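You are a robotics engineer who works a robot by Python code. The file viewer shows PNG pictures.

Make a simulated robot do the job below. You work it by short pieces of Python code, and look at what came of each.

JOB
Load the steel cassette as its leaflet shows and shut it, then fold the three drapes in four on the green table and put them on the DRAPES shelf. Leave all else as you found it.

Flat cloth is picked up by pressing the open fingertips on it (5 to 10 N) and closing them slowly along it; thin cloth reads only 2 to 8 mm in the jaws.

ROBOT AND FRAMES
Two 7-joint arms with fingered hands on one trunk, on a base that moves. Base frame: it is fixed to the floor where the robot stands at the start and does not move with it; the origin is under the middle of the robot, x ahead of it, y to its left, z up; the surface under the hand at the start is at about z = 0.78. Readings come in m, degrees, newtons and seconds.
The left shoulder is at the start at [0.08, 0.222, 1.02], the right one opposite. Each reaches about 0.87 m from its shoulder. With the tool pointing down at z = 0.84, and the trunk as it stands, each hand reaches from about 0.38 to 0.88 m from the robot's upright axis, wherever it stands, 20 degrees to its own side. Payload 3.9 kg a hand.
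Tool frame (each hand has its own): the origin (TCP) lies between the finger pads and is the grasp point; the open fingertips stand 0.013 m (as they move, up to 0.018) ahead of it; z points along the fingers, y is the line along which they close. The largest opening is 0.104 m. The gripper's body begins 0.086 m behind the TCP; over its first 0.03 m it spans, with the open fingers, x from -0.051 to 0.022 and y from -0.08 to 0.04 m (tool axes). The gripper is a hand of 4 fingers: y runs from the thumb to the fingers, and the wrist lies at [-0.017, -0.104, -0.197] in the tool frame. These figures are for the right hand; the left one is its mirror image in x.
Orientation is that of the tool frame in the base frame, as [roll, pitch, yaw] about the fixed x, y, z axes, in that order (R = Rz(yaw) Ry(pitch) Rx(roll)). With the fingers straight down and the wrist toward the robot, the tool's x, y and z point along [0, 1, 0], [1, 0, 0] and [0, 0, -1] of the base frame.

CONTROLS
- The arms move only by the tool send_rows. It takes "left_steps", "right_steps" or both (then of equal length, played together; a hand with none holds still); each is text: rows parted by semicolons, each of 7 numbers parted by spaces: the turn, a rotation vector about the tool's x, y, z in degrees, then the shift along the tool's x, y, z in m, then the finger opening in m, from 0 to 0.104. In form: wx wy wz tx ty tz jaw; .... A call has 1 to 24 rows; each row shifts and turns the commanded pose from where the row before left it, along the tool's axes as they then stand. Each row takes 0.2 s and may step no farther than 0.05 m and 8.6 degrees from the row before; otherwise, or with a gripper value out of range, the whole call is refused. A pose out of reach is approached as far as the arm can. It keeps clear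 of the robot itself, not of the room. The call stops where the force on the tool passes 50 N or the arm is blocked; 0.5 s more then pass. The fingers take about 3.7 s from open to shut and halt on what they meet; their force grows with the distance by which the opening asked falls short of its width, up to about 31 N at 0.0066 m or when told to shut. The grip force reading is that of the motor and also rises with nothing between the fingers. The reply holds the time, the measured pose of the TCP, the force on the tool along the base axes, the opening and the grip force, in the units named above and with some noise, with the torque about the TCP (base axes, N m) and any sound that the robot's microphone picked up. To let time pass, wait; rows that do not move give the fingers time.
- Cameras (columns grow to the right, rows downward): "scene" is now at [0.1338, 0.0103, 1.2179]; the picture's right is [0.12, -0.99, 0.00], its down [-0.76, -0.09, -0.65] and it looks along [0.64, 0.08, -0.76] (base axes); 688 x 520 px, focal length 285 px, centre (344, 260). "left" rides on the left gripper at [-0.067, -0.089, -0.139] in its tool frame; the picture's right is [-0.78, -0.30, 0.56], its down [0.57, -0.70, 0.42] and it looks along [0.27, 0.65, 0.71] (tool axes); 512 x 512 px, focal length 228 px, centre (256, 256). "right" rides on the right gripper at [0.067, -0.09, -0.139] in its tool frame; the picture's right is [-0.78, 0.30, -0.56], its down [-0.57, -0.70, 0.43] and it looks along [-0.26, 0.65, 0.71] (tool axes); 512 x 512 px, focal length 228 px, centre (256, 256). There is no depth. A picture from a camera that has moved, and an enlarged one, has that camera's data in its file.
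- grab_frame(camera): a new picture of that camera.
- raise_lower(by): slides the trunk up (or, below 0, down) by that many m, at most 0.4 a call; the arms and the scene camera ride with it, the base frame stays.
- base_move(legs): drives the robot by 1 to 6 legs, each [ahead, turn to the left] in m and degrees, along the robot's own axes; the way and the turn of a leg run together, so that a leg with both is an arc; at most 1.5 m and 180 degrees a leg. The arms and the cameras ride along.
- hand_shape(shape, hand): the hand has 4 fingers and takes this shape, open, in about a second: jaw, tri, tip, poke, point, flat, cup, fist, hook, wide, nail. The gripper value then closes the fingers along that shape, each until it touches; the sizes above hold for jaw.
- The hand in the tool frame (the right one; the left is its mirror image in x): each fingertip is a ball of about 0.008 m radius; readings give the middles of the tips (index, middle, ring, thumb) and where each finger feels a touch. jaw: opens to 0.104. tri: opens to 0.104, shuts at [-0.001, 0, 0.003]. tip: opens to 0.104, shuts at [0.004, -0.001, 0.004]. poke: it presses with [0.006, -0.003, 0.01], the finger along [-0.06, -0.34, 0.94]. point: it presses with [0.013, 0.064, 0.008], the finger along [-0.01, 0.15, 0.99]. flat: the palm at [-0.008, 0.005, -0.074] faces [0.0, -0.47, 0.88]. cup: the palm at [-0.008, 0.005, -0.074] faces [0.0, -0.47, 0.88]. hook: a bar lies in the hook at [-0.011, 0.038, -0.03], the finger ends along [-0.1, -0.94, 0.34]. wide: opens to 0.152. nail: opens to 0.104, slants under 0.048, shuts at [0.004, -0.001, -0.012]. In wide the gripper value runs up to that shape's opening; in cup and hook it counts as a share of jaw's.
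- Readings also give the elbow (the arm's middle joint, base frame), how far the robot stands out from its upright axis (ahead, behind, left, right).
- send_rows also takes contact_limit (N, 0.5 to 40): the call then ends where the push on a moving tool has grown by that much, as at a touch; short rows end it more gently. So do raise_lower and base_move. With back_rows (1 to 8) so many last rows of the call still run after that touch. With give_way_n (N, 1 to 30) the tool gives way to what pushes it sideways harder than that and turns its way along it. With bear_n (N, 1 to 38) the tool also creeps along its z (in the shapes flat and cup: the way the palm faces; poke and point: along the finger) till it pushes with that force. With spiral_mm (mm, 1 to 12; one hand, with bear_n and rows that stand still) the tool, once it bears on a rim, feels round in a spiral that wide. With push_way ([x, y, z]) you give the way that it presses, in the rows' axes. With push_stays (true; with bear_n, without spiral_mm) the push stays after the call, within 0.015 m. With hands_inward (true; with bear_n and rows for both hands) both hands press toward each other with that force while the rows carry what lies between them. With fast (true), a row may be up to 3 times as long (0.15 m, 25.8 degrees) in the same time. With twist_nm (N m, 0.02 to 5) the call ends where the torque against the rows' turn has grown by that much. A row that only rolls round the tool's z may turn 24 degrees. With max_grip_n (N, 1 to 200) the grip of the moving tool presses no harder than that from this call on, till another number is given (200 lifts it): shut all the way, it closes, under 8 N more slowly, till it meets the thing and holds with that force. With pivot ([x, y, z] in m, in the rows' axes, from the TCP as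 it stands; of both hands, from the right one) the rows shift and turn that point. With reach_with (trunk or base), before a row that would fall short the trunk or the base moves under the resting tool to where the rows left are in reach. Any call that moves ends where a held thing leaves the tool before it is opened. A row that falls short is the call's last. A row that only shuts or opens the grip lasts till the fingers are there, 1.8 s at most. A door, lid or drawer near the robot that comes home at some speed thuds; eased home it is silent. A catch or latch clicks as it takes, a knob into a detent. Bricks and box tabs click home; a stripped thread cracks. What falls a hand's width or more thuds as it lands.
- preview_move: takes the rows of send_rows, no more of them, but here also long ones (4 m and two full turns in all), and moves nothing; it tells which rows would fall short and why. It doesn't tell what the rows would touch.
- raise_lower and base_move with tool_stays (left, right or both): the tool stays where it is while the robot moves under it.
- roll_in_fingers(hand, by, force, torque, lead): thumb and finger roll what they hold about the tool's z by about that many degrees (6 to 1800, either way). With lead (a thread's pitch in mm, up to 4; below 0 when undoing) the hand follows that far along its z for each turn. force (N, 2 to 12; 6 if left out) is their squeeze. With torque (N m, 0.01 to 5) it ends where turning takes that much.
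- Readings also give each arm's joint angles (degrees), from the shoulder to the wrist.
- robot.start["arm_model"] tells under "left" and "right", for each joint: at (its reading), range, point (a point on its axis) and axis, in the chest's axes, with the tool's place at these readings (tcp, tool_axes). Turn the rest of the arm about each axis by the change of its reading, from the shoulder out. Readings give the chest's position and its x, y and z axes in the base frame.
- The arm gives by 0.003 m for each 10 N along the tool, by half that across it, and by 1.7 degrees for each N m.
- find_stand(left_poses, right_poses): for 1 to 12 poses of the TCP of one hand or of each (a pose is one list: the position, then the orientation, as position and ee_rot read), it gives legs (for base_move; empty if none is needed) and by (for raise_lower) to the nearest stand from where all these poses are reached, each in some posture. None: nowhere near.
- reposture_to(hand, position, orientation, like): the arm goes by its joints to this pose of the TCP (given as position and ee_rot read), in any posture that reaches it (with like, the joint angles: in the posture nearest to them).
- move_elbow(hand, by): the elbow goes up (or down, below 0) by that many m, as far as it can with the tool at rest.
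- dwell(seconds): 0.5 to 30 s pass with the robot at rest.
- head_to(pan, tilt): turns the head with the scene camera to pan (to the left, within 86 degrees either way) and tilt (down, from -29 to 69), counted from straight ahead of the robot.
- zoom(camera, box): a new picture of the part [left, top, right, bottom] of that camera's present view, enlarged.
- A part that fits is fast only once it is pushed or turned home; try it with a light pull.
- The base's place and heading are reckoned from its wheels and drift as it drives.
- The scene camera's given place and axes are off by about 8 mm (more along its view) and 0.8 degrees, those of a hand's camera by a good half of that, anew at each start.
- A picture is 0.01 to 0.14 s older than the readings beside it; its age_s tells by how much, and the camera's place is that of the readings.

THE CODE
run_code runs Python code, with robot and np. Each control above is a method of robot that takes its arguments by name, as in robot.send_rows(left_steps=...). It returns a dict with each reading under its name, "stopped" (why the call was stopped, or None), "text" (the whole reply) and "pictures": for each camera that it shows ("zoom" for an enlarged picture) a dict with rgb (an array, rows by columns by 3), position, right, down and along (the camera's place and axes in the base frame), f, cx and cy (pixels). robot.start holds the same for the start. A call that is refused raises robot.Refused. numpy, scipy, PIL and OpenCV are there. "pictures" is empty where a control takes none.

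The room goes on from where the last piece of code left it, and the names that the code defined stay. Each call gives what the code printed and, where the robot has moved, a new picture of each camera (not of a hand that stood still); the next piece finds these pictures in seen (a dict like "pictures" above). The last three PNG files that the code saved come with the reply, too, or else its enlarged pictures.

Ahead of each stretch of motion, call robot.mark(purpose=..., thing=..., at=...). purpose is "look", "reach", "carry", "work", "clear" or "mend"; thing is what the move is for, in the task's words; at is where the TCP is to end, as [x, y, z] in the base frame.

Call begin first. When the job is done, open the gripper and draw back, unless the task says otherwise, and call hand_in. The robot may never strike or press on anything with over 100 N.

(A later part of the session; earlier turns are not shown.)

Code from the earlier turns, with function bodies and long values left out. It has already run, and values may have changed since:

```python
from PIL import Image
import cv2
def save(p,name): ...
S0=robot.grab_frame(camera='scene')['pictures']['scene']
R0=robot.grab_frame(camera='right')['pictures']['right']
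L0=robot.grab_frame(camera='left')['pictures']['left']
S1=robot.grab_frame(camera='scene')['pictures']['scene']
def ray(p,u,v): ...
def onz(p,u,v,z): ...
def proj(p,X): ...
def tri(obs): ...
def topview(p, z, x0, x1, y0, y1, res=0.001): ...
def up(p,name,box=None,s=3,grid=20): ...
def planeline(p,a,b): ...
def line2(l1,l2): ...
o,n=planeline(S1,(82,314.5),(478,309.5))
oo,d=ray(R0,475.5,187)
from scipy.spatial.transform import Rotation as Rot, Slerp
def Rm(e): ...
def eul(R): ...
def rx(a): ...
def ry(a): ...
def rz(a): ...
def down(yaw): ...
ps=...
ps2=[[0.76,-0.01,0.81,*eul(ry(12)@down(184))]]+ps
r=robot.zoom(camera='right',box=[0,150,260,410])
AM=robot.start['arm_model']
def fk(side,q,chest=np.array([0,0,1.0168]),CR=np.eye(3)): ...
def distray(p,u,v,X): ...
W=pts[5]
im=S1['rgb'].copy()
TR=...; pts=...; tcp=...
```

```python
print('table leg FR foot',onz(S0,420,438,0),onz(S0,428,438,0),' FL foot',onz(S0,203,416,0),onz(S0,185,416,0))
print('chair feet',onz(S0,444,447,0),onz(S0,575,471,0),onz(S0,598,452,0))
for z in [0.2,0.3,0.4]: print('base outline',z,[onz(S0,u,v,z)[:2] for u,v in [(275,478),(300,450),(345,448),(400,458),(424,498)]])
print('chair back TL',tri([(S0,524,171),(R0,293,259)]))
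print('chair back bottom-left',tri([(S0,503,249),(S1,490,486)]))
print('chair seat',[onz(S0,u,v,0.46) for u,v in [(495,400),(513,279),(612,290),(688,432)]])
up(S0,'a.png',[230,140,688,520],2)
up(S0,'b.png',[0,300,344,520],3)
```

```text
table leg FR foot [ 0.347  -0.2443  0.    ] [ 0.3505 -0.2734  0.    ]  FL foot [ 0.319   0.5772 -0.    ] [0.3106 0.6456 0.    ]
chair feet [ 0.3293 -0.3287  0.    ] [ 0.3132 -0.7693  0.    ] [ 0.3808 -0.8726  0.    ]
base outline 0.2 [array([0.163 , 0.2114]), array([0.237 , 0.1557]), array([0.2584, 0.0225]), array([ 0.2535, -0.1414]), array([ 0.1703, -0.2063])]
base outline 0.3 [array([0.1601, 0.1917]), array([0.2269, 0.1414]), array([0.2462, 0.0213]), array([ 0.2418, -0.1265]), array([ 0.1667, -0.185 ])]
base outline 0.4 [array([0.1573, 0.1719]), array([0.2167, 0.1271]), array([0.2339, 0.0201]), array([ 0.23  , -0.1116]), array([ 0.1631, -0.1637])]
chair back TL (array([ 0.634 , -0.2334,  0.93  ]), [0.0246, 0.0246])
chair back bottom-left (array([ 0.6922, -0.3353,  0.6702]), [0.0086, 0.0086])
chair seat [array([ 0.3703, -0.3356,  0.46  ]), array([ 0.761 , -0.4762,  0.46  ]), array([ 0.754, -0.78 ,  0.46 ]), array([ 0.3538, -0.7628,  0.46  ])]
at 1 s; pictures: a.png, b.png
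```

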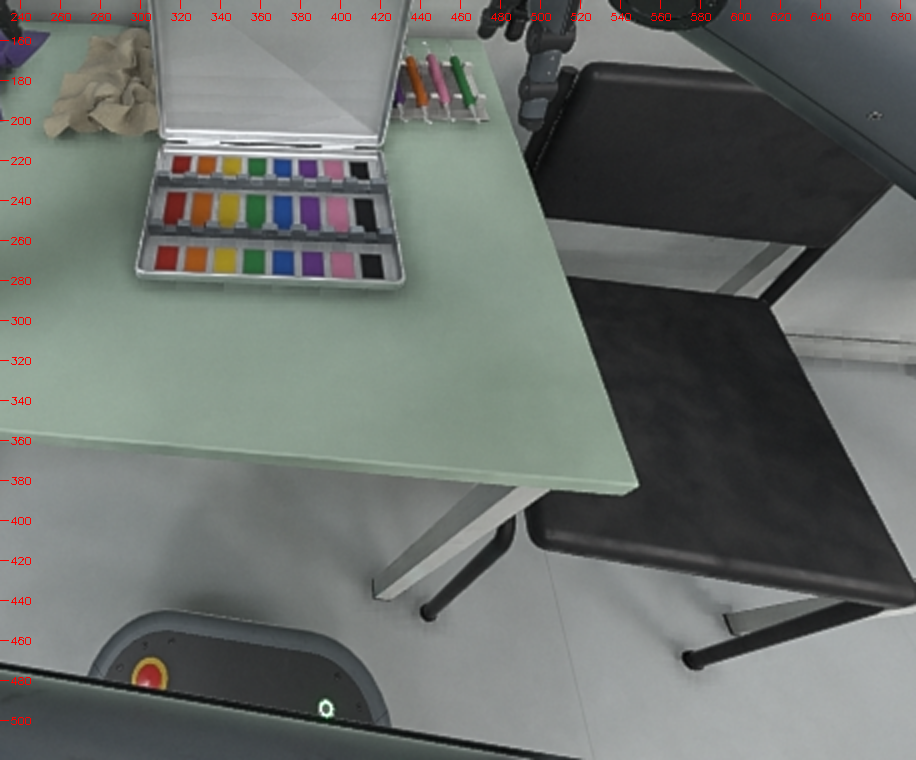

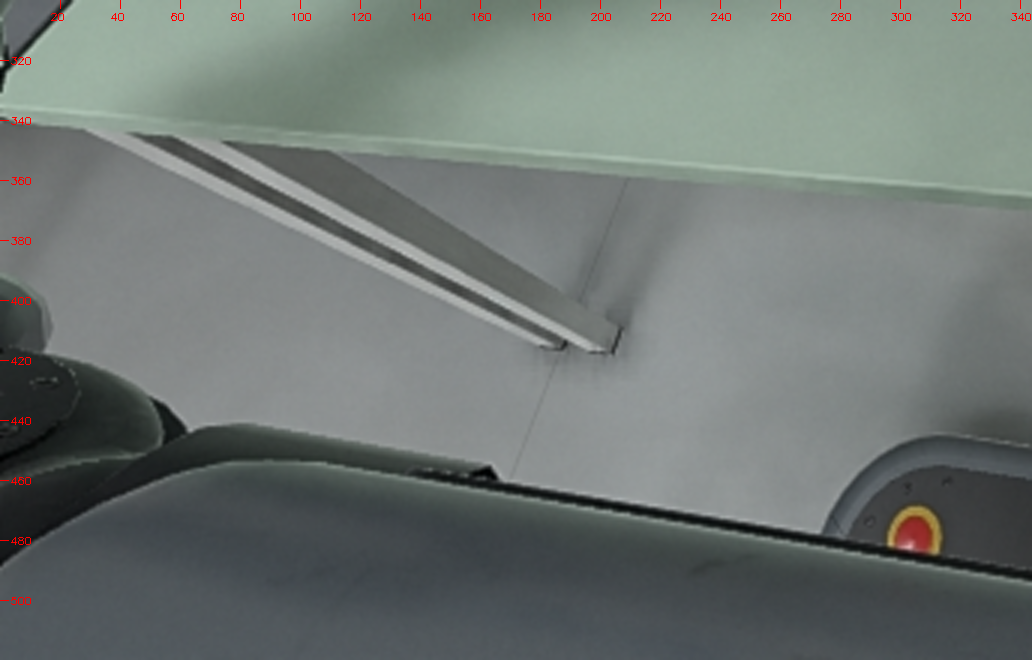

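```python
from scipy.optimize import least_squares
def ik(side,pos,R,q0,chest,CR,elbow_z=None,wq=0.0005):
    lo=np.array(AM[side]['range'])[:,0];hi=np.array(AM[side]['range'])[:,1]
    q0=np.clip(np.array(q0,float),lo+0.5,hi-0.5)
    def f(q):
        t,TR,pts,axs=fk(side,q,chest,CR)
        e=[(t-pos)*10,Rot.from_matrix(TR@R.T).as_rotvec()*2,(q-q0)*wq*0.02]
        if elbow_z is not None: e.append([(pts[3][2]-elbow_z)*0.3])
        return np.concatenate(e)
    s=least_squares(f,q0,bounds=(lo,hi),x_scale=50)
    t,TR,pts,axs=fk(side,s.x,chest,CR)
    return s.x,np.linalg.norm(t-pos),np.degrees(Rot.from_matrix(TR@R.T).magnitude())
def spheres(side,q,chest,CR):
    t,TR,pts,axs=fk(side,q,chest,CR)
    W=pts[5];a6=axs[5]*(-1 if side=='right' else 1)  # toward the forearm-side cap
    sg=1 if side=='right' else -1
    out=[('wrist',W,0.052),('cap',W+a6*0.045,0.045),('cap',W+a6*0.06,0.04)]
    E=pts[3]
    for s in np.linspace(0,1,12): out.append(('fore',E*(1-s)+W*s+a6*0.04*s,0.05-0.008*s))
    for s in np.linspace(0,1,6): out.append(('upper',pts[1]*(1-s)+E*s,0.06))
    for s in [0.04,0.08]: out.append(('neck',W+axs[6]*s*(1 if (t-W)@axs[6]>0 else -1),0.042))
    out.append(('cam',t+TR@np.array([0.067*sg,-0.09,-0.139-0.005]),0.024))
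    out.append(('camarm',t+TR@np.array([0.035*sg,-0.085,-0.15]),0.018))
    for c,rr in [((-0.013,-0.02,-0.11),0.04),((-0.013,0.01,-0.085),0.036),((-0.013,0.02,-0.05),0.036)]:
        out.append(('hand',t+TR@(np.array(c)*[sg,1,1]),rr))
    return out
def boxd(P,c,Rb,h):
    d=np.abs(Rb.T@(P-c))-h
    return np.linalg.norm(np.maximum(d,0))+min(d.max(),0)
RT=rz(3.0)
BOX={'shelf':(np.array([0.68,0.0,1.104])+RT@np.array([0.13,0.19,0]),RT,np.array([0.13,0.47,0.013])),
 'lid':(np.array([0.664,0.025,0.89]),rz(4)@ry(8),np.array([0.009,0.128,0.092])),
 'tab':(np.array([0.668,0.025,0.99]),rz(4),np.array([0.01,0.028,0.012])),
 'wall':(np.array([1.02,0,1.0]),RT,np.array([0.1,2,1])),
 'chair':(np.array([0.74,-0.56,0.72]),np.eye(3),np.array([0.04,0.22,0.14])),
 'table':(np.array([0.6,0.185,0.765]),RT,np.array([0.305,0.455,0.02]))}
def clear(side,q,chest,CR,skip=()):
    res={}
    for nm,P,rr in spheres(side,q,chest,CR):
        for b,(c,Rb,h) in BOX.items():
            if b in skip: continue
            d=boxd(P,c,Rb,h)-rr
            if b not in res or d<res[b][0]: res[b]=(round(float(d),3),nm)
    return res
print(fk('right',AM['right']['at'])[3][5],fk('left',AM['left']['at'])[3][5])
q0=np.array(AM['right']['at'])
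for bx,by,bh in [(0.12,0,0),(0.10,0,20),(0.09,-0.0,35),(0.15,0,20)]:
  CR=rz(bh)
  for cz in [1.0168]:
    ch=np.array([bx,by,cz])
    for y,lean in [(-0.2,0),(-0.09,0),(-0.01,0),(-0.01,-12)]:
        q,e,a=ik('right',np.array([0.75,y,0.812]),ry(lean)@down(184),q0,ch,CR,elbow_z=0.96)
        c=clear('right',q,ch,CR)
        print((bx,by,bh),y,lean,q.round(0),round(e,3),fk('right',q,ch,CR)[2][3].round(2),{k:c[k] for k in ['shelf','lid','chair']})
```

```text
[ 0.7001 -0.4749  0.5332] [-0.6208 -0.6212 -0.4782]
(0.12, 0, 0) -0.2 0 [ 58.  50. -36.  75. 103. -89. -62.] 0.0 [ 0.44 -0.39  0.96] {'shelf': (0.01, 'cap'), 'lid': (0.077, 'hand'), 'chair': (0.078, 'neck')}
(0.12, 0, 0) -0.09 0 [ 63.  42. -43.  78. 100. -82. -52.] 0.0 [ 0.46 -0.35  0.96] {'shelf': (0.014, 'cap'), 'lid': (0.037, 'hand'), 'chair': (0.138, 'fore')}
(0.12, 0, 0) -0.01 0 [ 67.  33. -46.  74.  95. -79. -47.] 0.0 [ 0.48 -0.3   0.96] {'shelf': (0.016, 'cap'), 'lid': (-0.021, 'cam'), 'chair': (0.163, 'fore')}
(0.12, 0, 0) -0.01 -12 [ 65.  40. -50.  89.  90. -68. -45.] 0.0 [ 0.47 -0.34  0.96] {'shelf': (0.025, 'cap'), 'lid': (-0.018, 'camarm'), 'chair': (0.166, 'fore')}
(0.1, 0, 20) -0.2 0 [ 27.  73. -11.  87. 108. -88. -61.] 0.0 [ 0.44 -0.4   0.96] {'shelf': (0.011, 'cap'), 'lid': (0.077, 'hand'), 'chair': (0.078, 'neck')}
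(0.1, 0, 20) -0.09 0 [ 39.  68. -24.  93. 105. -80. -50.] 0.0 [ 0.47 -0.36  0.96] {'shelf': (0.015, 'cap'), 'lid': (0.037, 'hand'), 'chair': (0.132, 'fore')}
(0.1, 0, 20) -0.01 0 [ 48.  62. -33.  92. 101. -76. -42.] 0.0 [ 0.5  -0.33  0.96] {'shelf': (0.018, 'cap'), 'lid': (-0.021, 'cam'), 'chair': (0.147, 'fore')}
(0.1, 0, 20) -0.01 -12 [ 42.  67. -32. 104.  92. -66. -41.] 0.0 [ 0.48 -0.35  0.96] {'shelf': (0.027, 'cap'), 'lid': (-0.018, 'camarm'), 'chair': (0.156, 'fore')}
(0.09, -0.0, 35) -0.2 0 [-12.  76.  27.  91. 111. -89. -64.] 0.0 [ 0.43 -0.38  0.96] {'shelf': (0.01, 'cap'), 'lid': (0.077, 'hand'), 'chair': (0.078, 'neck')}
(0.09, -0.0, 35) -0.09 0 [  2.  77.  11.  98. 108. -81. -51.] 0.0 [ 0.46 -0.36  0.96] {'shelf': (0.014, 'cap'), 'lid': (0.037, 'hand'), 'chair': (0.135, 'fore')}
(0.09, -0.0, 35) -0.01 0 [ 16.  76.  -4. 100. 104. -76. -43.] 0.0 [ 0.5  -0.32  0.96] {'shelf': (0.018, 'cap'), 'lid': (-0.021, 'cam'), 'chair': (0.148, 'fore')}
(0.09, -0.0, 35) -0.01 -12 [  6.  78.   2. 111.  95. -66. -43.] 0.0 [ 0.47 -0.35  0.96] {'shelf': (0.026, 'cap'), 'lid': (-0.018, 'camarm'), 'chair': (0.16, 'fore')}
(0.15, 0, 20) -0.2 0 [ 12.  77.   1. 101. 111. -85. -57.] 0.0 [ 0.45 -0.43  0.96] {'shelf': (0.012, 'cap'), 'lid': (0.077, 'hand'), 'chair': (0.078, 'neck')}
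(0.15, 0, 20) -0.09 0 [ 28.  73. -17. 106. 106. -77. -45.] 0.0 [ 0.49 -0.4   0.96] {'shelf': (0.017, 'cap'), 'lid': (0.037, 'hand'), 'chair': (0.121, 'fore')}
(0.15, 0, 20) -0.01 0 [ 41.  68. -30. 106. 101. -72. -36.] 0.0 [ 0.53 -0.36  0.96] {'shelf': (0.021, 'cap'), 'lid': (-0.021, 'cam'), 'chair': (0.125, 'fore')}
(0.15, 0, 20) -0.01 -12 [ 35.  72. -28. 116.  90. -64. -35.] 0.0 [ 0.51 -0.38  0.96] {'shelf': (0.03, 'cap'), 'lid': (-0.018, 'camarm'), 'chair': (0.137, 'fore')}
at 1 s; pictures: none, as the robot has not moved
```

```python
robot.mark(purpose='reach',thing='red instrument',at=[0.75,-0.08,0.82])
r=robot.hand_shape(shape='tip',hand='right'); print(r['right_fingertips'],r['right_opening'])
r=robot.head_to(pan=-8,tilt=38)
last=r
S2=robot.grab_frame(camera='scene')['pictures']['scene']
R1=robot.grab_frame(camera='right')['pictures']['right']
print([k for k in r.keys()])
```

```text
[[0.012, 0.0568, 0.0031], [-0.0102, -0.0025, -0.041], [-0.0294, -0.0066, -0.0498], [0.0, -0.06, 0.0017]] 0.0983
['stopped', 'text', 't', 'left_position', 'left_ee_rot', 'left_force', 'left_moment', 'left_opening', 'left_grip_force', 'left_shape', 'left_fingertips', 'left_joint angles', 'left_elbow', 'right_position', 'right_ee_rot', 'right_force', 'right_moment', 'right_opening', 'right_grip_force', 'right_shape', 'right_fingertips', 'right_joint angles', 'right_elbow', 'trunk travel left (down, up)', 'robot x, y, heading', 'stands out', 'chest position', 'chest axes', 'head pan, tilt', 'pictures']
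at 4 s; pictures: scene, right
```

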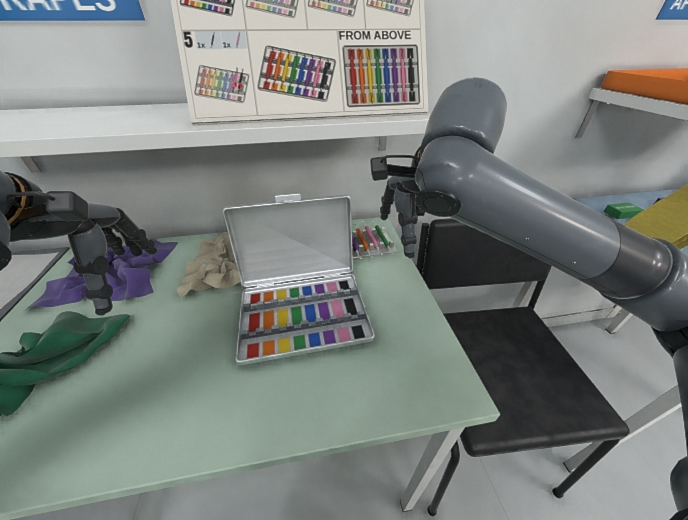

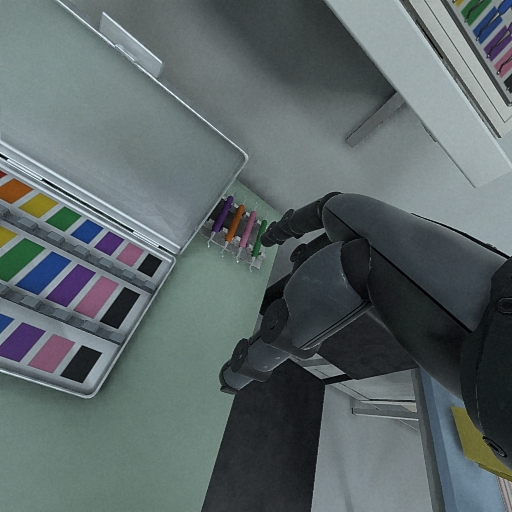

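```python
def spheres(side,q,chest,CR):
    t,TR,pts,axs=fk(side,q,chest,CR)
    W=pts[5];a6=axs[5]*(-1 if side=='right' else 1)
    sg=1 if side=='right' else -1
    out=[('wrist',W,0.05),('cap',W+a6*0.04,0.042)]
    u=np.cross(a6,[0.3,0.2,1]);u/=np.linalg.norm(u);v=np.cross(a6,u)
    for a in np.linspace(0,2*np.pi,8,endpoint=False): out.append(('cap',W+a6*0.078+0.021*(np.cos(a)*u+np.sin(a)*v),0.011))
    E=pts[3]
    for s in np.linspace(0,1,12): out.append(('fore',E*(1-s)+W*s+a6*0.04*s,0.046-0.004*s))
    for s in np.linspace(0,1,6): out.append(('upper',pts[1]*(1-s)+E*s,0.06))
    for s in [0.04,0.08]: out.append(('neck',W+axs[6]*s*(1 if (t-W)@axs[6]>0 else -1),0.04))
    out.append(('cam',t+TR@np.array([0.069*sg,-0.095,-0.145]),0.022))
    out.append(('camarm',t+TR@np.array([0.035*sg,-0.085,-0.15]),0.015))
    for c,rr in [((-0.013,-0.02,-0.10),0.038),((-0.013,0.01,-0.085),0.036),((-0.013,0.02,-0.05),0.036)]:
        out.append(('hand',t+TR@(np.array(c)*[sg,1,1]),rr))
    return out
def flip(q):
    q=np.array(q,float).copy(); q[4]=(q[4]+360)%360-180; q[5]=-q[5]; q[6]=(q[6]+360)%360-180; return q
ch=np.array([0.12,0,1.0168]);CR=np.eye(3)
qn=np.array([58,50,-36,75,103,-89,-62.])
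print(fk('right',qn,ch,CR)[:2],fk('right',flip(qn),ch,CR)[:2])
for ez in [0.92,1.0]:
  for y,lean,th,z in [(-0.2,0,0,0.82),(-0.2,0,15,0.845),(-0.14,0,0,0.82),(-0.09,0,0,0.82),(-0.06,8,0,0.82),(-0.01,12,0,0.82),(-0.01,12,15,0.845),(-0.01,18,0,0.82)]:
    R=rx(th)@ry(lean)@down(184)
    for nm,qq in [('flip',flip(qn))]:
        q,e,a=ik('right',np.array([0.75,y,z]),R,qq,ch,CR,elbow_z=ez)
        c=clear('right',q,ch,CR)
        print(nm,ez,y,lean,th,q.round(0),round(e,3),{k:c[k] for k in ['shelf','lid','chair','wall']})
```

```text
(array([ 0.7494, -0.2009,  0.8119]), array([[-0.9982, -0.0602, -0.0053],
       [-0.0602,  0.9982,  0.0085],
       [ 0.0048,  0.0088, -1.    ]])) (array([ 0.6869, -0.1183,  0.8786]), array([[-0.9982, -0.0602, -0.0052],
       [-0.0602,  0.9982,  0.0085],
       [ 0.0047,  0.0088, -1.    ]]))
flip 0.92 -0.2 0 0 [  54.   36.  -13.   51. -102.  102.   97.] 0.0 {'shelf': (0.029, 'wrist'), 'lid': (0.076, 'hand'), 'chair': (0.07, 'fore'), 'wall': (0.111, 'wrist')}
flip 0.92 -0.2 0 15 [ 53.  38. -12.  47. -88. 101.  94.] 0.0 {'shelf': (0.062, 'wrist'), 'lid': (0.084, 'hand'), 'chair': (0.059, 'fore'), 'wall': (0.114, 'wrist')}
flip 0.92 -0.14 0 0 [  56.   33.  -19.   53. -100.   98.  103.] 0.0 {'shelf': (0.025, 'wrist'), 'lid': (0.046, 'hand'), 'chair': (0.078, 'fore'), 'wall': (0.107, 'fore')}
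flip 0.92 -0.09 0 0 [  58.   29.  -21.   54. -101.   95.  107.] 0.0 {'shelf': (0.025, 'wrist'), 'lid': (0.04, 'hand'), 'chair': (0.098, 'fore'), 'wall': (0.101, 'cap')}
flip 0.92 -0.06 8 0 [  63.   13.    3.   42. -127.  106.  105.] 0.0 {'shelf': (0.03, 'wrist'), 'lid': (0.038, 'cam'), 'chair': (0.122, 'fore'), 'wall': (0.077, 'wrist')}
flip 0.92 -0.01 12 0 [  70.   -2.   36.   37. -164.  110.  100.] 0.0 {'shelf': (0.034, 'wrist'), 'lid': (0.004, 'cam'), 'chair': (0.171, 'fore'), 'wall': (0.061, 'wrist')}
flip 0.92 -0.01 12 15 [  67.    1.   33.   37. -145.  110.   99.] 0.0 {'shelf': (0.042, 'wrist'), 'lid': (0.03, 'cam'), 'chair': (0.139, 'fore'), 'wall': (0.064, 'wrist')}
flip 0.92 -0.01 18 0 [  86.   11. -136.    2.   12.   97.   98.] 0.001 {'shelf': (0.042, 'wrist'), 'lid': (0.014, 'fore'), 'chair': (0.171, 'fore'), 'wall': (0.041, 'wrist')}
flip 1.0 -0.2 0 0 [ 68.  55. -63.  53. -58.  83.  94.] 0.0 {'shelf': (0.029, 'wrist'), 'lid': (0.076, 'hand'), 'chair': (0.083, 'cap'), 'wall': (0.111, 'wrist')}
flip 1.0 -0.2 0 15 [ 67.  57. -67.  52. -39.  83.  86.] 0.0 {'shelf': (0.062, 'wrist'), 'lid': (0.084, 'hand'), 'chair': (0.063, 'cap'), 'wall': (0.114, 'wrist')}
flip 1.0 -0.14 0 0 [ 71.  50. -64.  56. -59.  79. 100.] 0.0 {'shelf': (0.025, 'wrist'), 'lid': (0.046, 'hand'), 'chair': (0.094, 'cap'), 'wall': (0.108, 'wrist')}
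flip 1.0 -0.09 0 0 [ 73.  46. -66.  56. -60.  76. 104.] 0.0 {'shelf': (0.025, 'wrist'), 'lid': (0.04, 'hand'), 'chair': (0.113, 'fore'), 'wall': (0.103, 'cap')}
flip 1.0 -0.06 8 0 [ 77.  36. -68.  43. -57.  83. 105.] 0.0 {'shelf': (0.03, 'wrist'), 'lid': (0.038, 'cam'), 'chair': (0.125, 'fore'), 'wall': (0.077, 'wrist')}
flip 1.0 -0.01 12 0 [ 80.  26. -70.  31. -55.  86. 106.] 0.0 {'shelf': (0.034, 'wrist'), 'lid': (0.005, 'cam'), 'chair': (0.157, 'fore'), 'wall': (0.061, 'wrist')}
flip 1.0 -0.01 12 15 [ 79.  33. -77.  38. -34.  81.  99.] 0.0 {'shelf': (0.042, 'wrist'), 'lid': (0.03, 'cam'), 'chair': (0.126, 'fore'), 'wall': (0.064, 'wrist')}
flip 1.0 -0.01 18 0 [ 84.  14. -74.   6. -50.  96. 100.] 0.0 {'shelf': (0.042, 'wrist'), 'lid': (0.014, 'fore'), 'chair': (0.177, 'fore'), 'wall': (0.042, 'wrist')}
at 4 s; pictures: none, as the robot has not moved
```

```python
def spheres(side,q,chest,CR):
    t,TR,pts,axs=fk(side,q,chest,CR)
    W=pts[5];a6=axs[5]*(-1 if side=='right' else 1)
    sg=1 if side=='right' else -1
    F=pts[4]+axs[4]*((W-pts[4])@axs[4])
    out=[('wrist',W,0.05),('cap',W+a6*0.04,0.042)]
    u=np.cross(a6,[0.3,0.2,1]);u/=np.linalg.norm(u);v=np.cross(a6,u)
    for a in np.linspace(0,2*np.pi,8,endpoint=False): out.append(('cap',W+a6*0.078+0.021*(np.cos(a)*u+np.sin(a)*v),0.011))
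    E=pts[3]
    for s in np.linspace(0,1,10): out.append(('fore',pts[4]*(1-s)+(W+a6*0.045)*s,0.046-0.004*s))
    out.append(('elbow',E,0.065))
    for s in np.linspace(0,1,6): out.append(('upper',pts[1]*(1-s)+E*s,0.06))
    for s in [0.04,0.08]: out.append(('neck',W+axs[6]*s*(1 if (t-W)@axs[6]>0 else -1),0.04))
    out.append(('cam',t+TR@np.array([0.069*sg,-0.095,-0.145]),0.022))
    out.append(('camarm',t+TR@np.array([0.035*sg,-0.085,-0.15]),0.015))
    for c,rr in [((-0.013,-0.02,-0.10),0.038),((-0.013,0.01,-0.085),0.036),((-0.013,0.02,-0.05),0.036)]:
        out.append(('hand',t+TR@(np.array(c)*[sg,1,1]),rr))
    return out
t_,TR_,pts_,axs_=fk('right',AM['right']['at']); W=pts_[5]; F=pts_[4]+axs_[4]*((W-pts_[4])@axs_[4]); print('offset',F-W,np.linalg.norm(F-W),(F-W)@axs_[5])
LOG=[]
def upd(r):
    global last
    if 'right_position' in r: last=r
    return r
def pose(side): return np.array(last[side+'_position'],float),Rm(last[side+'_ee_rot'])
def chest(): return np.array(last['chest position'],float),np.array(last['chest axes'],float).T
def dense(wps,round_=0.03):
    # wps: list of (p,R,jaw); returns dense samples with corner rounding
    P=[];Rs=[];J=[]
    for (p0,R0_,j0),(p1,R1_,j1) in zip(wps[:-1],wps[1:]):
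        ang=np.degrees(Rot.from_matrix(R1_@R0_.T).magnitude())
        L=max(np.linalg.norm(np.array(p1)-p0),ang*0.005,1e-4)
        n=max(int(L/0.001),2); s=np.arange(n)/n
        sl=Slerp([0,1],Rot.from_matrix([R0_,R1_]))
        P+=list(np.outer(1-s,p0)+np.outer(s,p1));Rs+=list(sl(s).as_quat());J+=list(j0*(1-s)+j1*s)
    P.append(np.array(wps[-1][0],float));Rs.append(Rot.from_matrix(wps[-1][1]).as_quat());J.append(wps[-1][2])
    P=np.array(P);Q=np.array(Rs);J=np.array(J)
    for i in range(1,len(Q)):
        if Q[i]@Q[i-1]<0: Q[i]=-Q[i]
    k=int(round_/0.001)
    if k>0 and len(wps)>2:
        P2=P.copy();Q2=Q.copy();N=len(P)
        for i in range(N):
            w=min(k,i,N-1-i); P2[i]=P[i-w:i+w+1].mean(0);Q2[i]=Q[i-w:i+w+1].mean(0)
        P,Q=P2,Q2
    return P,Rot.from_quat(Q),J
def ease(n,ramp=2):
    w=np.ones(n)
    for i in range(min(ramp,n//2)):
        w[i]=w[-1-i]=(i+1)/(ramp+1)
    return np.cumsum(w)/w.sum()
def sample(wps,step=0.04,rstep=7.5,n=None,round_=0.03,ramp=2):
    P,Q,J=dense(wps,round_)
    d=np.maximum(np.linalg.norm(np.diff(P,axis=0),axis=1)/step,np.degrees((Q[1:]*Q[:-1].inv()).magnitude())/rstep)+1e-9
    c=np.r_[0,np.cumsum(d)]
    if n is None:
        n=max(1,int(np.ceil(c[-1])))
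        while np.diff(np.r_[0,ease(n,ramp)]).max()*c[-1]>1.0: n+=1
    idx=np.interp(ease(n,ramp)*c[-1],c,np.arange(len(c)))
    sl=Slerp(np.arange(len(c)),Q)
    return [(np.array([np.interp(i,np.arange(len(c)),P[:,k]) for k in range(3)]),sl(min(i,len(c)-1)).as_matrix(),float(np.interp(i,np.arange(len(c)),J))) for i in idx]
def rows(p,R,poses):
    out=[]
    for p1,R1_,j in poses:
        w=Rot.from_matrix(R.T@R1_).as_rotvec(degrees=True);t=R.T@(p1-p)
        out.append('%.3f %.3f %.3f %.5f %.5f %.5f %.4f'%(*w,*t,j));p,R=p1,R1_
    return out
JAW={'left':0.104,'right':0.104}
def plan(side,wps,**kw):
    p,R=pose(side); w=[(p,R,JAW[side])]
    for x in wps:
        x=list(x)+[None]*(3-len(x))
        w.append((w[-1][0] if x[0] is None else np.array(x[0],float), w[-1][1] if x[1] is None else x[1], w[-1][2] if x[2] is None else x[2]))
    return sample(w,**kw)
def check(side,poses,skip=(),verbose=False,ez=None):
    ch,CR=chest(); q=np.array(last[side+'_joint angles'],float); worst={}
    for i,(p,R,j) in enumerate(poses):
        q,e,a=ik(side,p,R,q,ch,CR,elbow_z=ez)
        c=clear(side,q,ch,CR,skip)
        if verbose or e>0.002: print(i,p,q.round(0),round(e,3))
        for k,v in c.items():
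            if k not in worst or v[0]<worst[k][0]: worst[k]=(v[0],v[1],i)
    print('end q',q.round(0),worst); return worst
def brief(r,sides=('left','right')):
    s='t=%s stop=%s'%(r.get('t'),r.get('stopped'))
    for sd in sides:
        s+='\n %s p=%s rot=%s F=%s M=%s open=%s grip=%s q=%s elbow=%s'%(sd,r[sd+'_position'],r[sd+'_ee_rot'],r[sd+'_force'],r[sd+'_moment'],r[sd+'_opening'],r[sd+'_grip_force'],r[sd+'_joint angles'],r[sd+'_elbow'])
    known=('t:','left_position','left_ee','left_force','left_moment','left_opening','left_grip','left_shape','left_fingertips','left_joint','left_elbow','right_position','right_ee','right_force','right_moment','right_opening','right_grip','right_shape','right_fingertips','right_joint','right_elbow','trunk travel','robot x','stands out','chest','head pan')
    for l in r['text'].split('\n'):
        if l.strip() and not l.startswith(known): s+='\n  | '+l
    print(s)
def send(L=None,R=None,quiet=False,**kw):
    rl=rows(*pose('left'),L) if L else None; rr=rows(*pose('right'),R) if R else None
    n=len(rl or rr); nch=int(np.ceil(n/24)); sz=int(np.ceil(n/nch))
    for i in range(0,n,sz):
        a={}
        if rl: a['left_steps']='; '.join(rl[i:i+sz])
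        if rr: a['right_steps']='; '.join(rr[i:i+sz])
        r=upd(robot.send_rows(**a,**kw)); LOG.append(r['text'])
        if r['stopped']: break
    if L: JAW['left']=L[-1][2]
    if R: JAW['right']=R[-1][2]
    if not quiet or r['stopped']: brief(r,[s for s,x in (('left',L),('right',R)) if x])
    return r
def preview(L=None,R=None):
    a={}
    if L: a['left_steps']='; '.join(rows(*pose('left'),L)[:24])
    if R: a['right_steps']='; '.join(rows(*pose('right'),R)[:24])
    print(robot.preview_move(**a)['text'])
def grab(c): return robot.grab_frame(camera=c)['pictures'][c]
def zoom(c,box,name=None):
    p=robot.zoom(camera=c,box=[int(round(b)) for b in box])['pictures']['zoom']
    if name: save(p,name)
    return p
RG=ry(-25)@down(184)
pl=plan('right',[([0.62,-0.215,0.875],RG,0.02)])
print(len(pl)); check('right',pl); preview(R=pl)
for y in [-0.2,-0.1,-0.01]:
  for bx in [0,0.06]:
    ch=np.array([bx,0,1.0168])
    q,e,a=ik('right',np.array([0.75,y,0.82]),RG,qn,ch,np.eye(3),elbow_z=0.97); print(y,bx,q.round(0),round(e,3),clear('right',q,ch,np.eye(3)))
```

```text
offset [-0.0431  0.0292 -0.0327] 0.061530838708974196 -0.061530786125788085
15
end q [ 43.  62. -22. 103.  94. -75. -63.] {'shelf': (0.094, 'wrist', 14), 'lid': (0.071, 'hand', 10), 'tab': (0.153, 'hand', 7), 'wall': (0.284, 'hand', 14), 'chair': (0.148, 'hand', 14), 'table': (0.104, 'hand', 14)}
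every row is in reach
right fingertips at the last pose, as now bent (base frame): [[0.607, -0.158, 0.866], [0.611, -0.218, 0.922], [0.624, -0.22, 0.937], [0.624, -0.275, 0.876]]
-0.2 0 [ 65.  43. -38.  60.  93. -72. -82.] 0.0 {'shelf': (0.024, 'fore'), 'lid': (0.06, 'hand'), 'tab': (0.171, 'hand'), 'wall': (0.154, 'hand'), 'chair': (0.08, 'cam'), 'table': (0.049, 'hand')}
-0.2 0.06 [ 57.  57. -42.  84.  98. -65. -72.] 0.0 {'shelf': (0.031, 'fore'), 'lid': (0.06, 'hand'), 'tab': (0.171, 'hand'), 'wall': (0.154, 'hand'), 'chair': (0.08, 'cam'), 'table': (0.049, 'hand')}
-0.1 0 [ 68.  36. -44.  63.  89. -66. -72.] 0.0 {'shelf': (0.029, 'fore'), 'lid': (0.001, 'hand'), 'tab': (0.088, 'hand'), 'wall': (0.148, 'hand'), 'chair': (0.147, 'cam'), 'table': (0.049, 'hand')}
-0.1 0.06 [ 62.  49. -49.  87.  91. -60. -60.] 0.0 {'shelf': (0.033, 'wrist'), 'lid': (0.001, 'hand'), 'tab': (0.088, 'hand'), 'wall': (0.148, 'hand'), 'chair': (0.147, 'cam'), 'table': (0.049, 'hand')}
-0.01 0 [ 72.  26. -46.  59.  83. -63. -66.] 0.0 {'shelf': (0.031, 'fore'), 'lid': (-0.033, 'neck'), 'tab': (0.036, 'cap'), 'wall': (0.144, 'hand'), 'chair': (0.222, 'wrist'), 'table': (0.049, 'hand')}
-0.01 0.06 [ 68.  39. -54.  83.  84. -58. -52.] 0.0 {'shelf': (0.033, 'wrist'), 'lid': (-0.033, 'neck'), 'tab': (0.036, 'neck'), 'wall': (0.144, 'hand'), 'chair': (0.196, 'fore'), 'table': (0.049, 'hand')}
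at 4 s; pictures: scene
```

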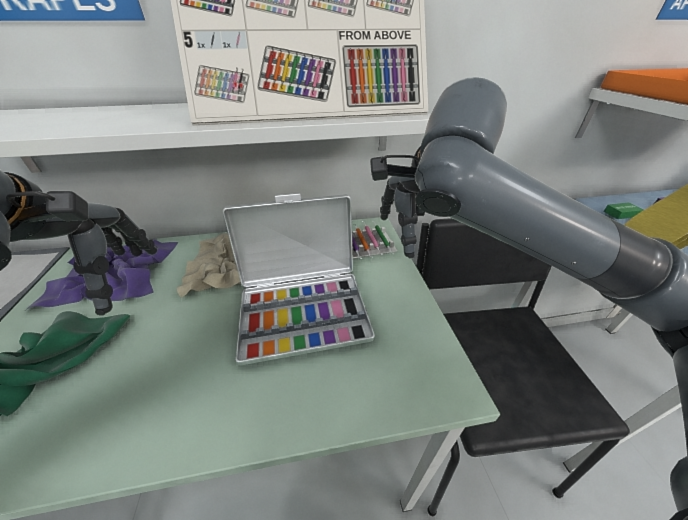

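```python
RG=rz(4)@ry(-30)@down(180)
pl=plan('right',[([0.655,-0.215,0.87],RG,0.018)],n=17)
check('right',pl)
robot.mark(purpose='reach',thing='instruments in the rack',at=[0.655,-0.215,0.87])
r=send(R=pl); print(r['right_fingertips'])
R2=grab('right');S3=grab('scene');st2=last
```

```text
end q [ 45.  60. -25.  98.  94. -70. -69.] {'shelf': (0.081, 'wrist', 16), 'lid': (0.059, 'hand', 11), 'tab': (0.149, 'hand', 7), 'wall': (0.254, 'hand', 16), 'chair': (0.129, 'hand', 16), 'table': (0.099, 'hand', 16)}
t=7.5 stop=None
 right p=[0.6549, -0.2143, 0.8704] rot=[180.0, 30.2, -176.2] F=[0.0, 0.7, -0.2] M=[-0.07, -0.01, -0.05] open=0.0198 grip=0.0 q=[45.5, 60.5, -25.3, 98.1, 94.5, -68.9, -69.0] elbow=[0.26, -0.4419, 0.9501]
  | right joints allow a turn about the tool's z of: [210.0, -140.0]
[[0.0079, 0.0144, 0.0041], [-0.0109, -0.0038, -0.0469], [-0.0295, -0.007, -0.0543], [0.0003, -0.0182, 0.0027]]
at 7 s; pictures: scene, right
```

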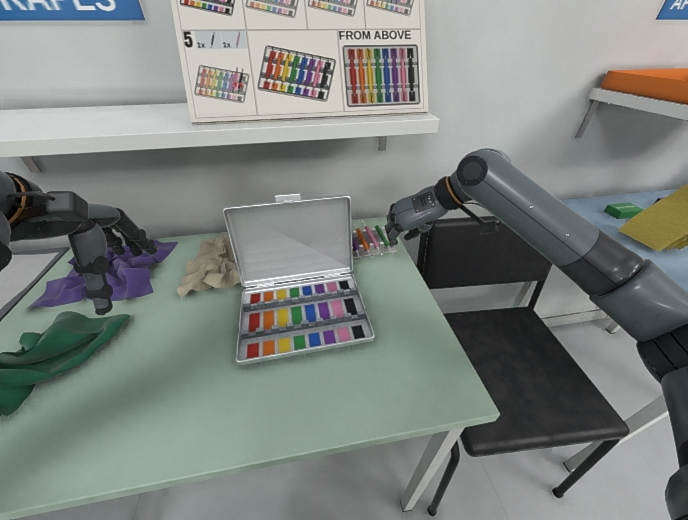

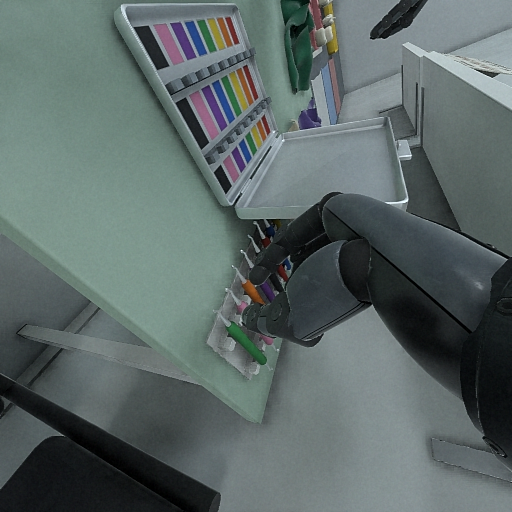

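```python
ZR2a=zoom('right',[200,195,300,295],'z1.png')
ZR2b=zoom('right',[195,255,325,385],'z2.png')
ZS3=zoom('scene',[335,170,455,270],'z3.png')
```

```text
at 7 s; pictures: z1.png, z2.png, z3.png
```

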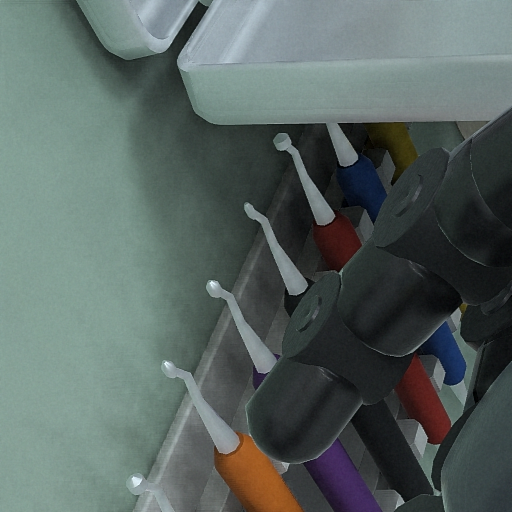

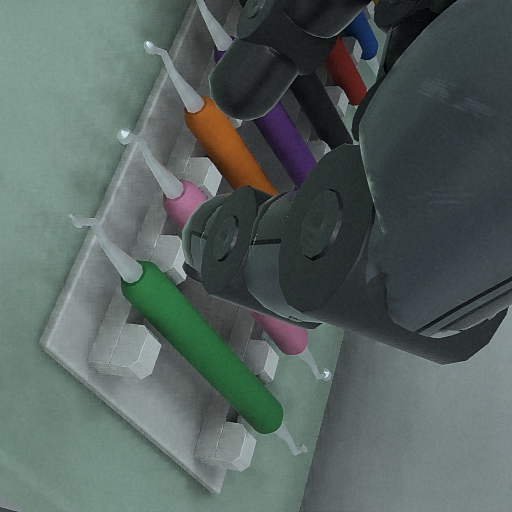

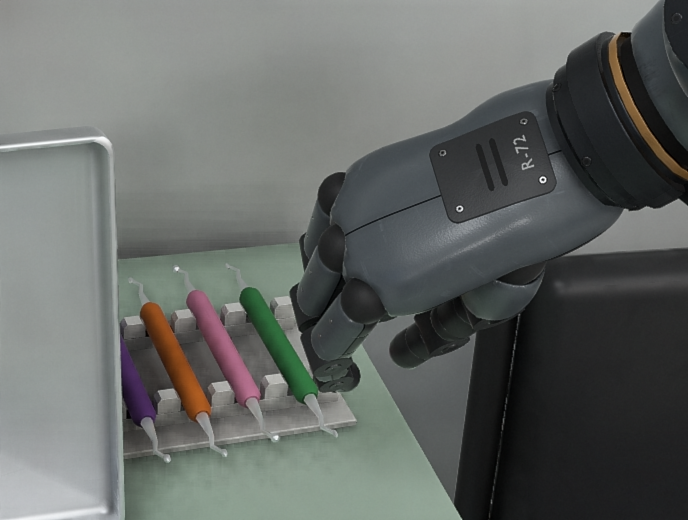

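```python
def tips(side,st=None):
    st=st or last
    return np.array(st[side+'_position'])+np.array(st[side+'_fingertips'])@Rm(st[side+'_ee_rot']).T
def ball(im,p,X,rad,col=(255,0,0)):
    d=X-np.array(p['position']);dn=d/np.linalg.norm(d)
    u=np.cross(dn,[0.1,0.2,1]);u/=np.linalg.norm(u);v=np.cross(dn,u)
    a=np.linspace(0,2*np.pi,40)
    uv=proj(p,X+rad*(np.outer(np.cos(a),u)+np.outer(np.sin(a),v)))-0.5
    cv2.polylines(im,[np.round(uv*16).astype(np.int32)],True,col,1,cv2.LINE_AA,4)
def gam(im,g=0.6): return (255*(im/255.)**g).astype(np.uint8)
Zt=zoom('right',[225,245,315,350])
im=gam(Zt['rgb']); T=tips('right')
for X in T[[0,3]]: ball(im,Zt,X,0.008)
Image.fromarray(cv2.resize(im,None,fx=2,fy=2,interpolation=cv2.INTER_CUBIC)).save('a.png')
Zs=zoom('scene',[370,190,450,255]); im=gam(Zs['rgb'])
for X in T: ball(im,Zs,X,0.008)
Image.fromarray(cv2.resize(im,None,fx=1.5,fy=1.5,interpolation=cv2.INTER_CUBIC)).save('b.png')
Zl=zoom('left',[200,200,320,410]); im=gam(Zl['rgb'])
for X in tips('left'): ball(im,Zl,X,0.008)
Image.fromarray(cv2.resize(im,None,fx=2,fy=2,interpolation=cv2.INTER_CUBIC)).save('c.png')
print({k:v for k,v in Zt.items() if k!='rgb'},{k:v for k,v in R2.items() if k!='rgb'})
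```

```text
{'position': array([ 0.5326, -0.3127,  0.9563]), 'right': array([0.3704, 0.3207, 0.8718]), 'down': array([ 0.7539, -0.652 , -0.0805]), 'along': array([ 0.5426,  0.6871, -0.4832]), 'f': 1111.9, 'cx': 187.7, 'cy': 53.6, 'age_s': 0.022} {'position': array([ 0.5326, -0.3127,  0.9563]), 'right': array([0.3704, 0.3207, 0.8718]), 'down': array([ 0.7539, -0.652 , -0.0805]), 'along': array([ 0.5426,  0.6871, -0.4832]), 'f': 228.0, 'cx': 256.0, 'cy': 256.0, 'age_s': 0.022}
at 7 s; pictures: a.png, b.png, c.png
```

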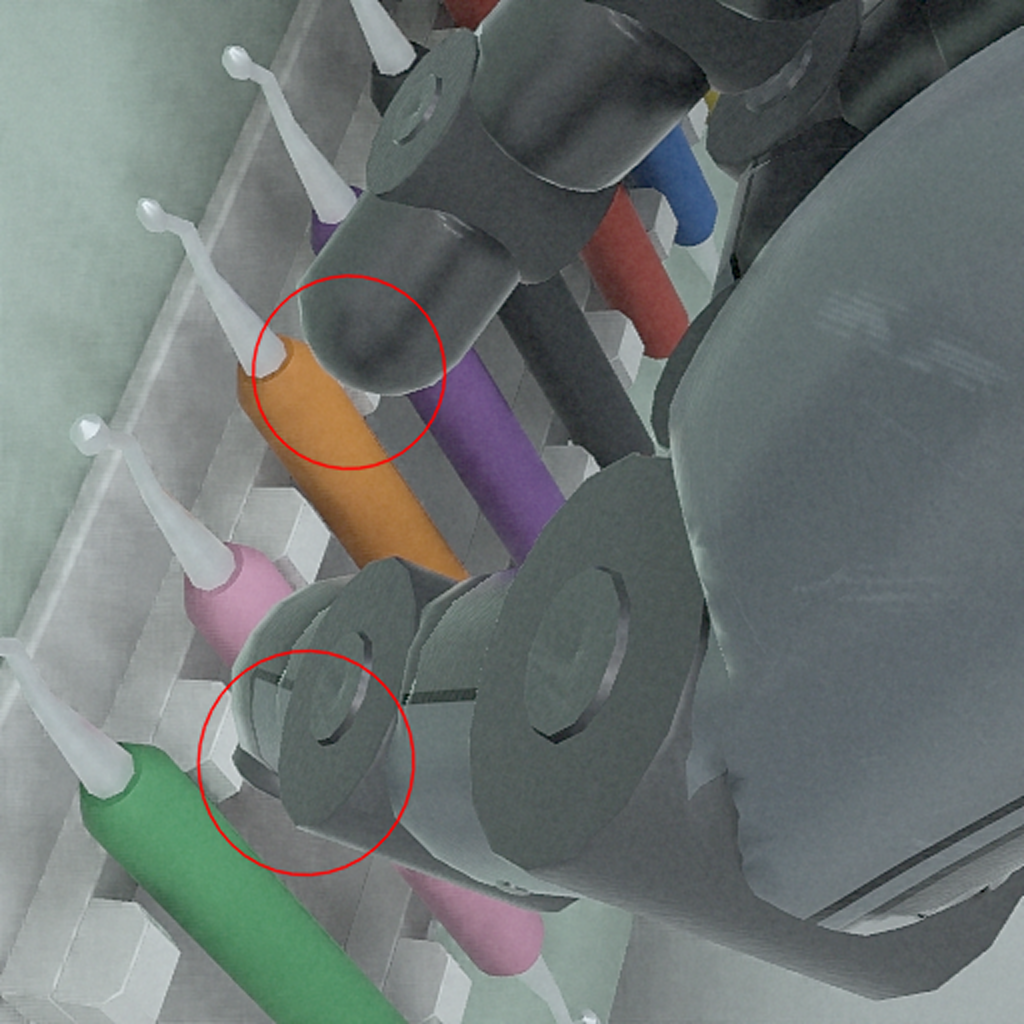

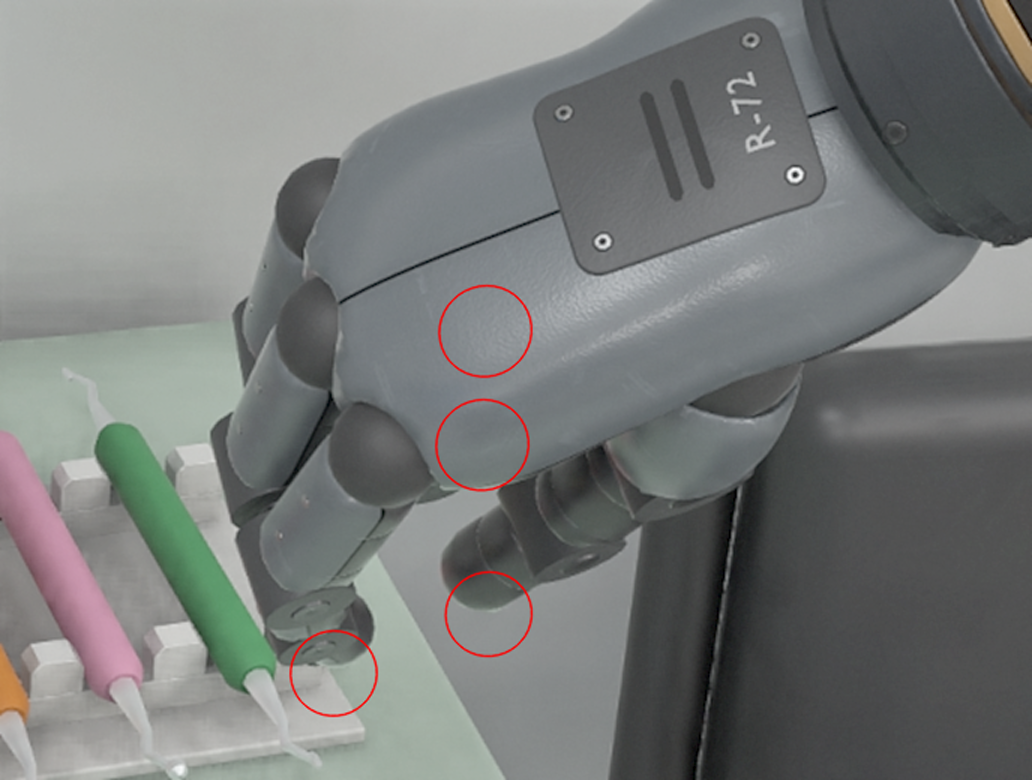

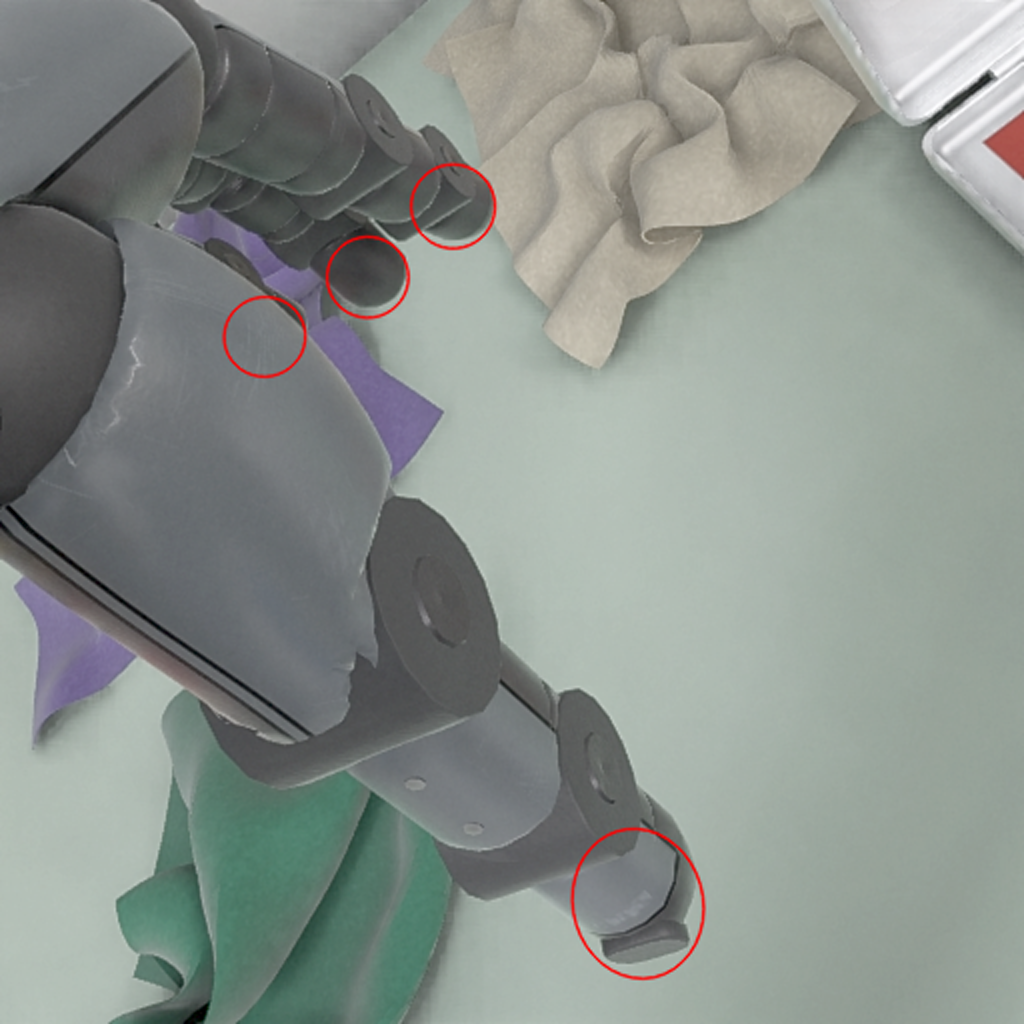

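```python
def g(p): return dict(p,rgb=gam(p['rgb']))
up(g(R0),'a.png',[250,205,310,275],12,10)
up(g(R1),'b.png',[205,350,265,410],12,10)
up(g(R1),'c.png',[250,205,310,275],12,10)
```

```text
at 7 s; pictures: a.png, b.png, c.png
```

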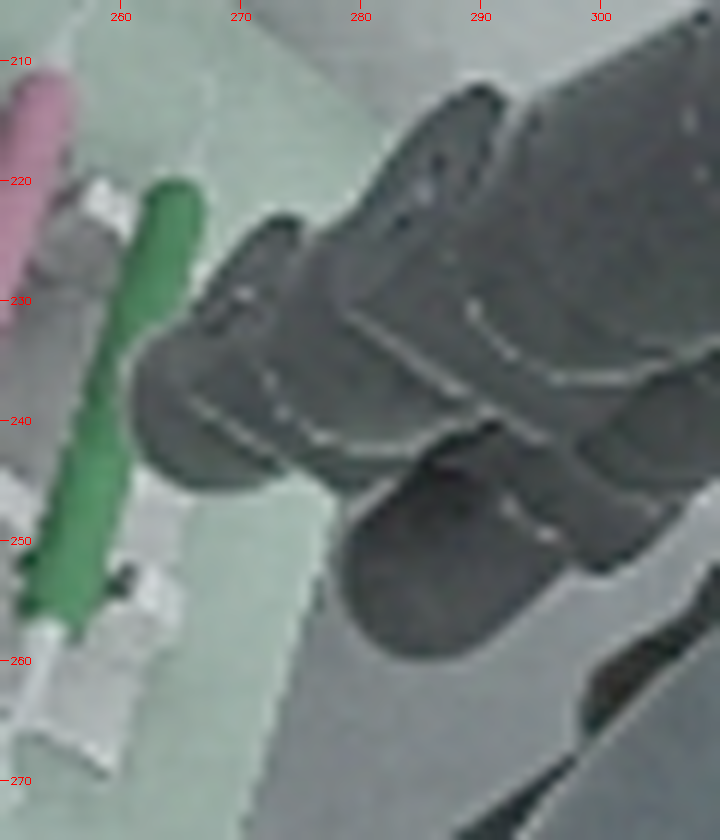

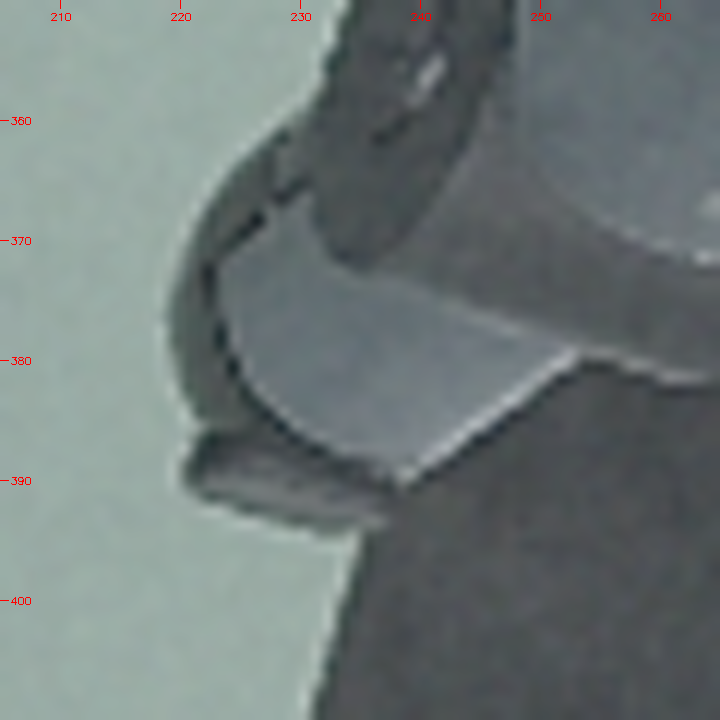

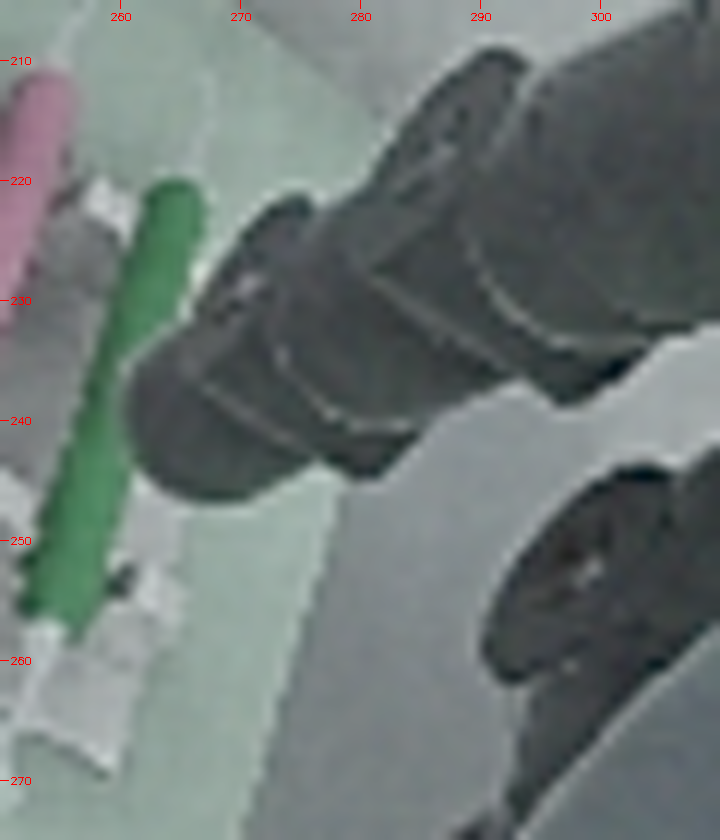

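```python
ZRc=zoom('right',[100,0,310,210]); ZLc=zoom('left',[325,120,512,330]); ZSc=zoom('scene',[228,262,382,372])
up(ZRc,'a.png',None,2,40);up(ZLc,'b.png',None,2,40);up(ZSc,'c.png',None,1.5,40)
```

```text
at 7 s; pictures: a.png, b.png, c.png
```

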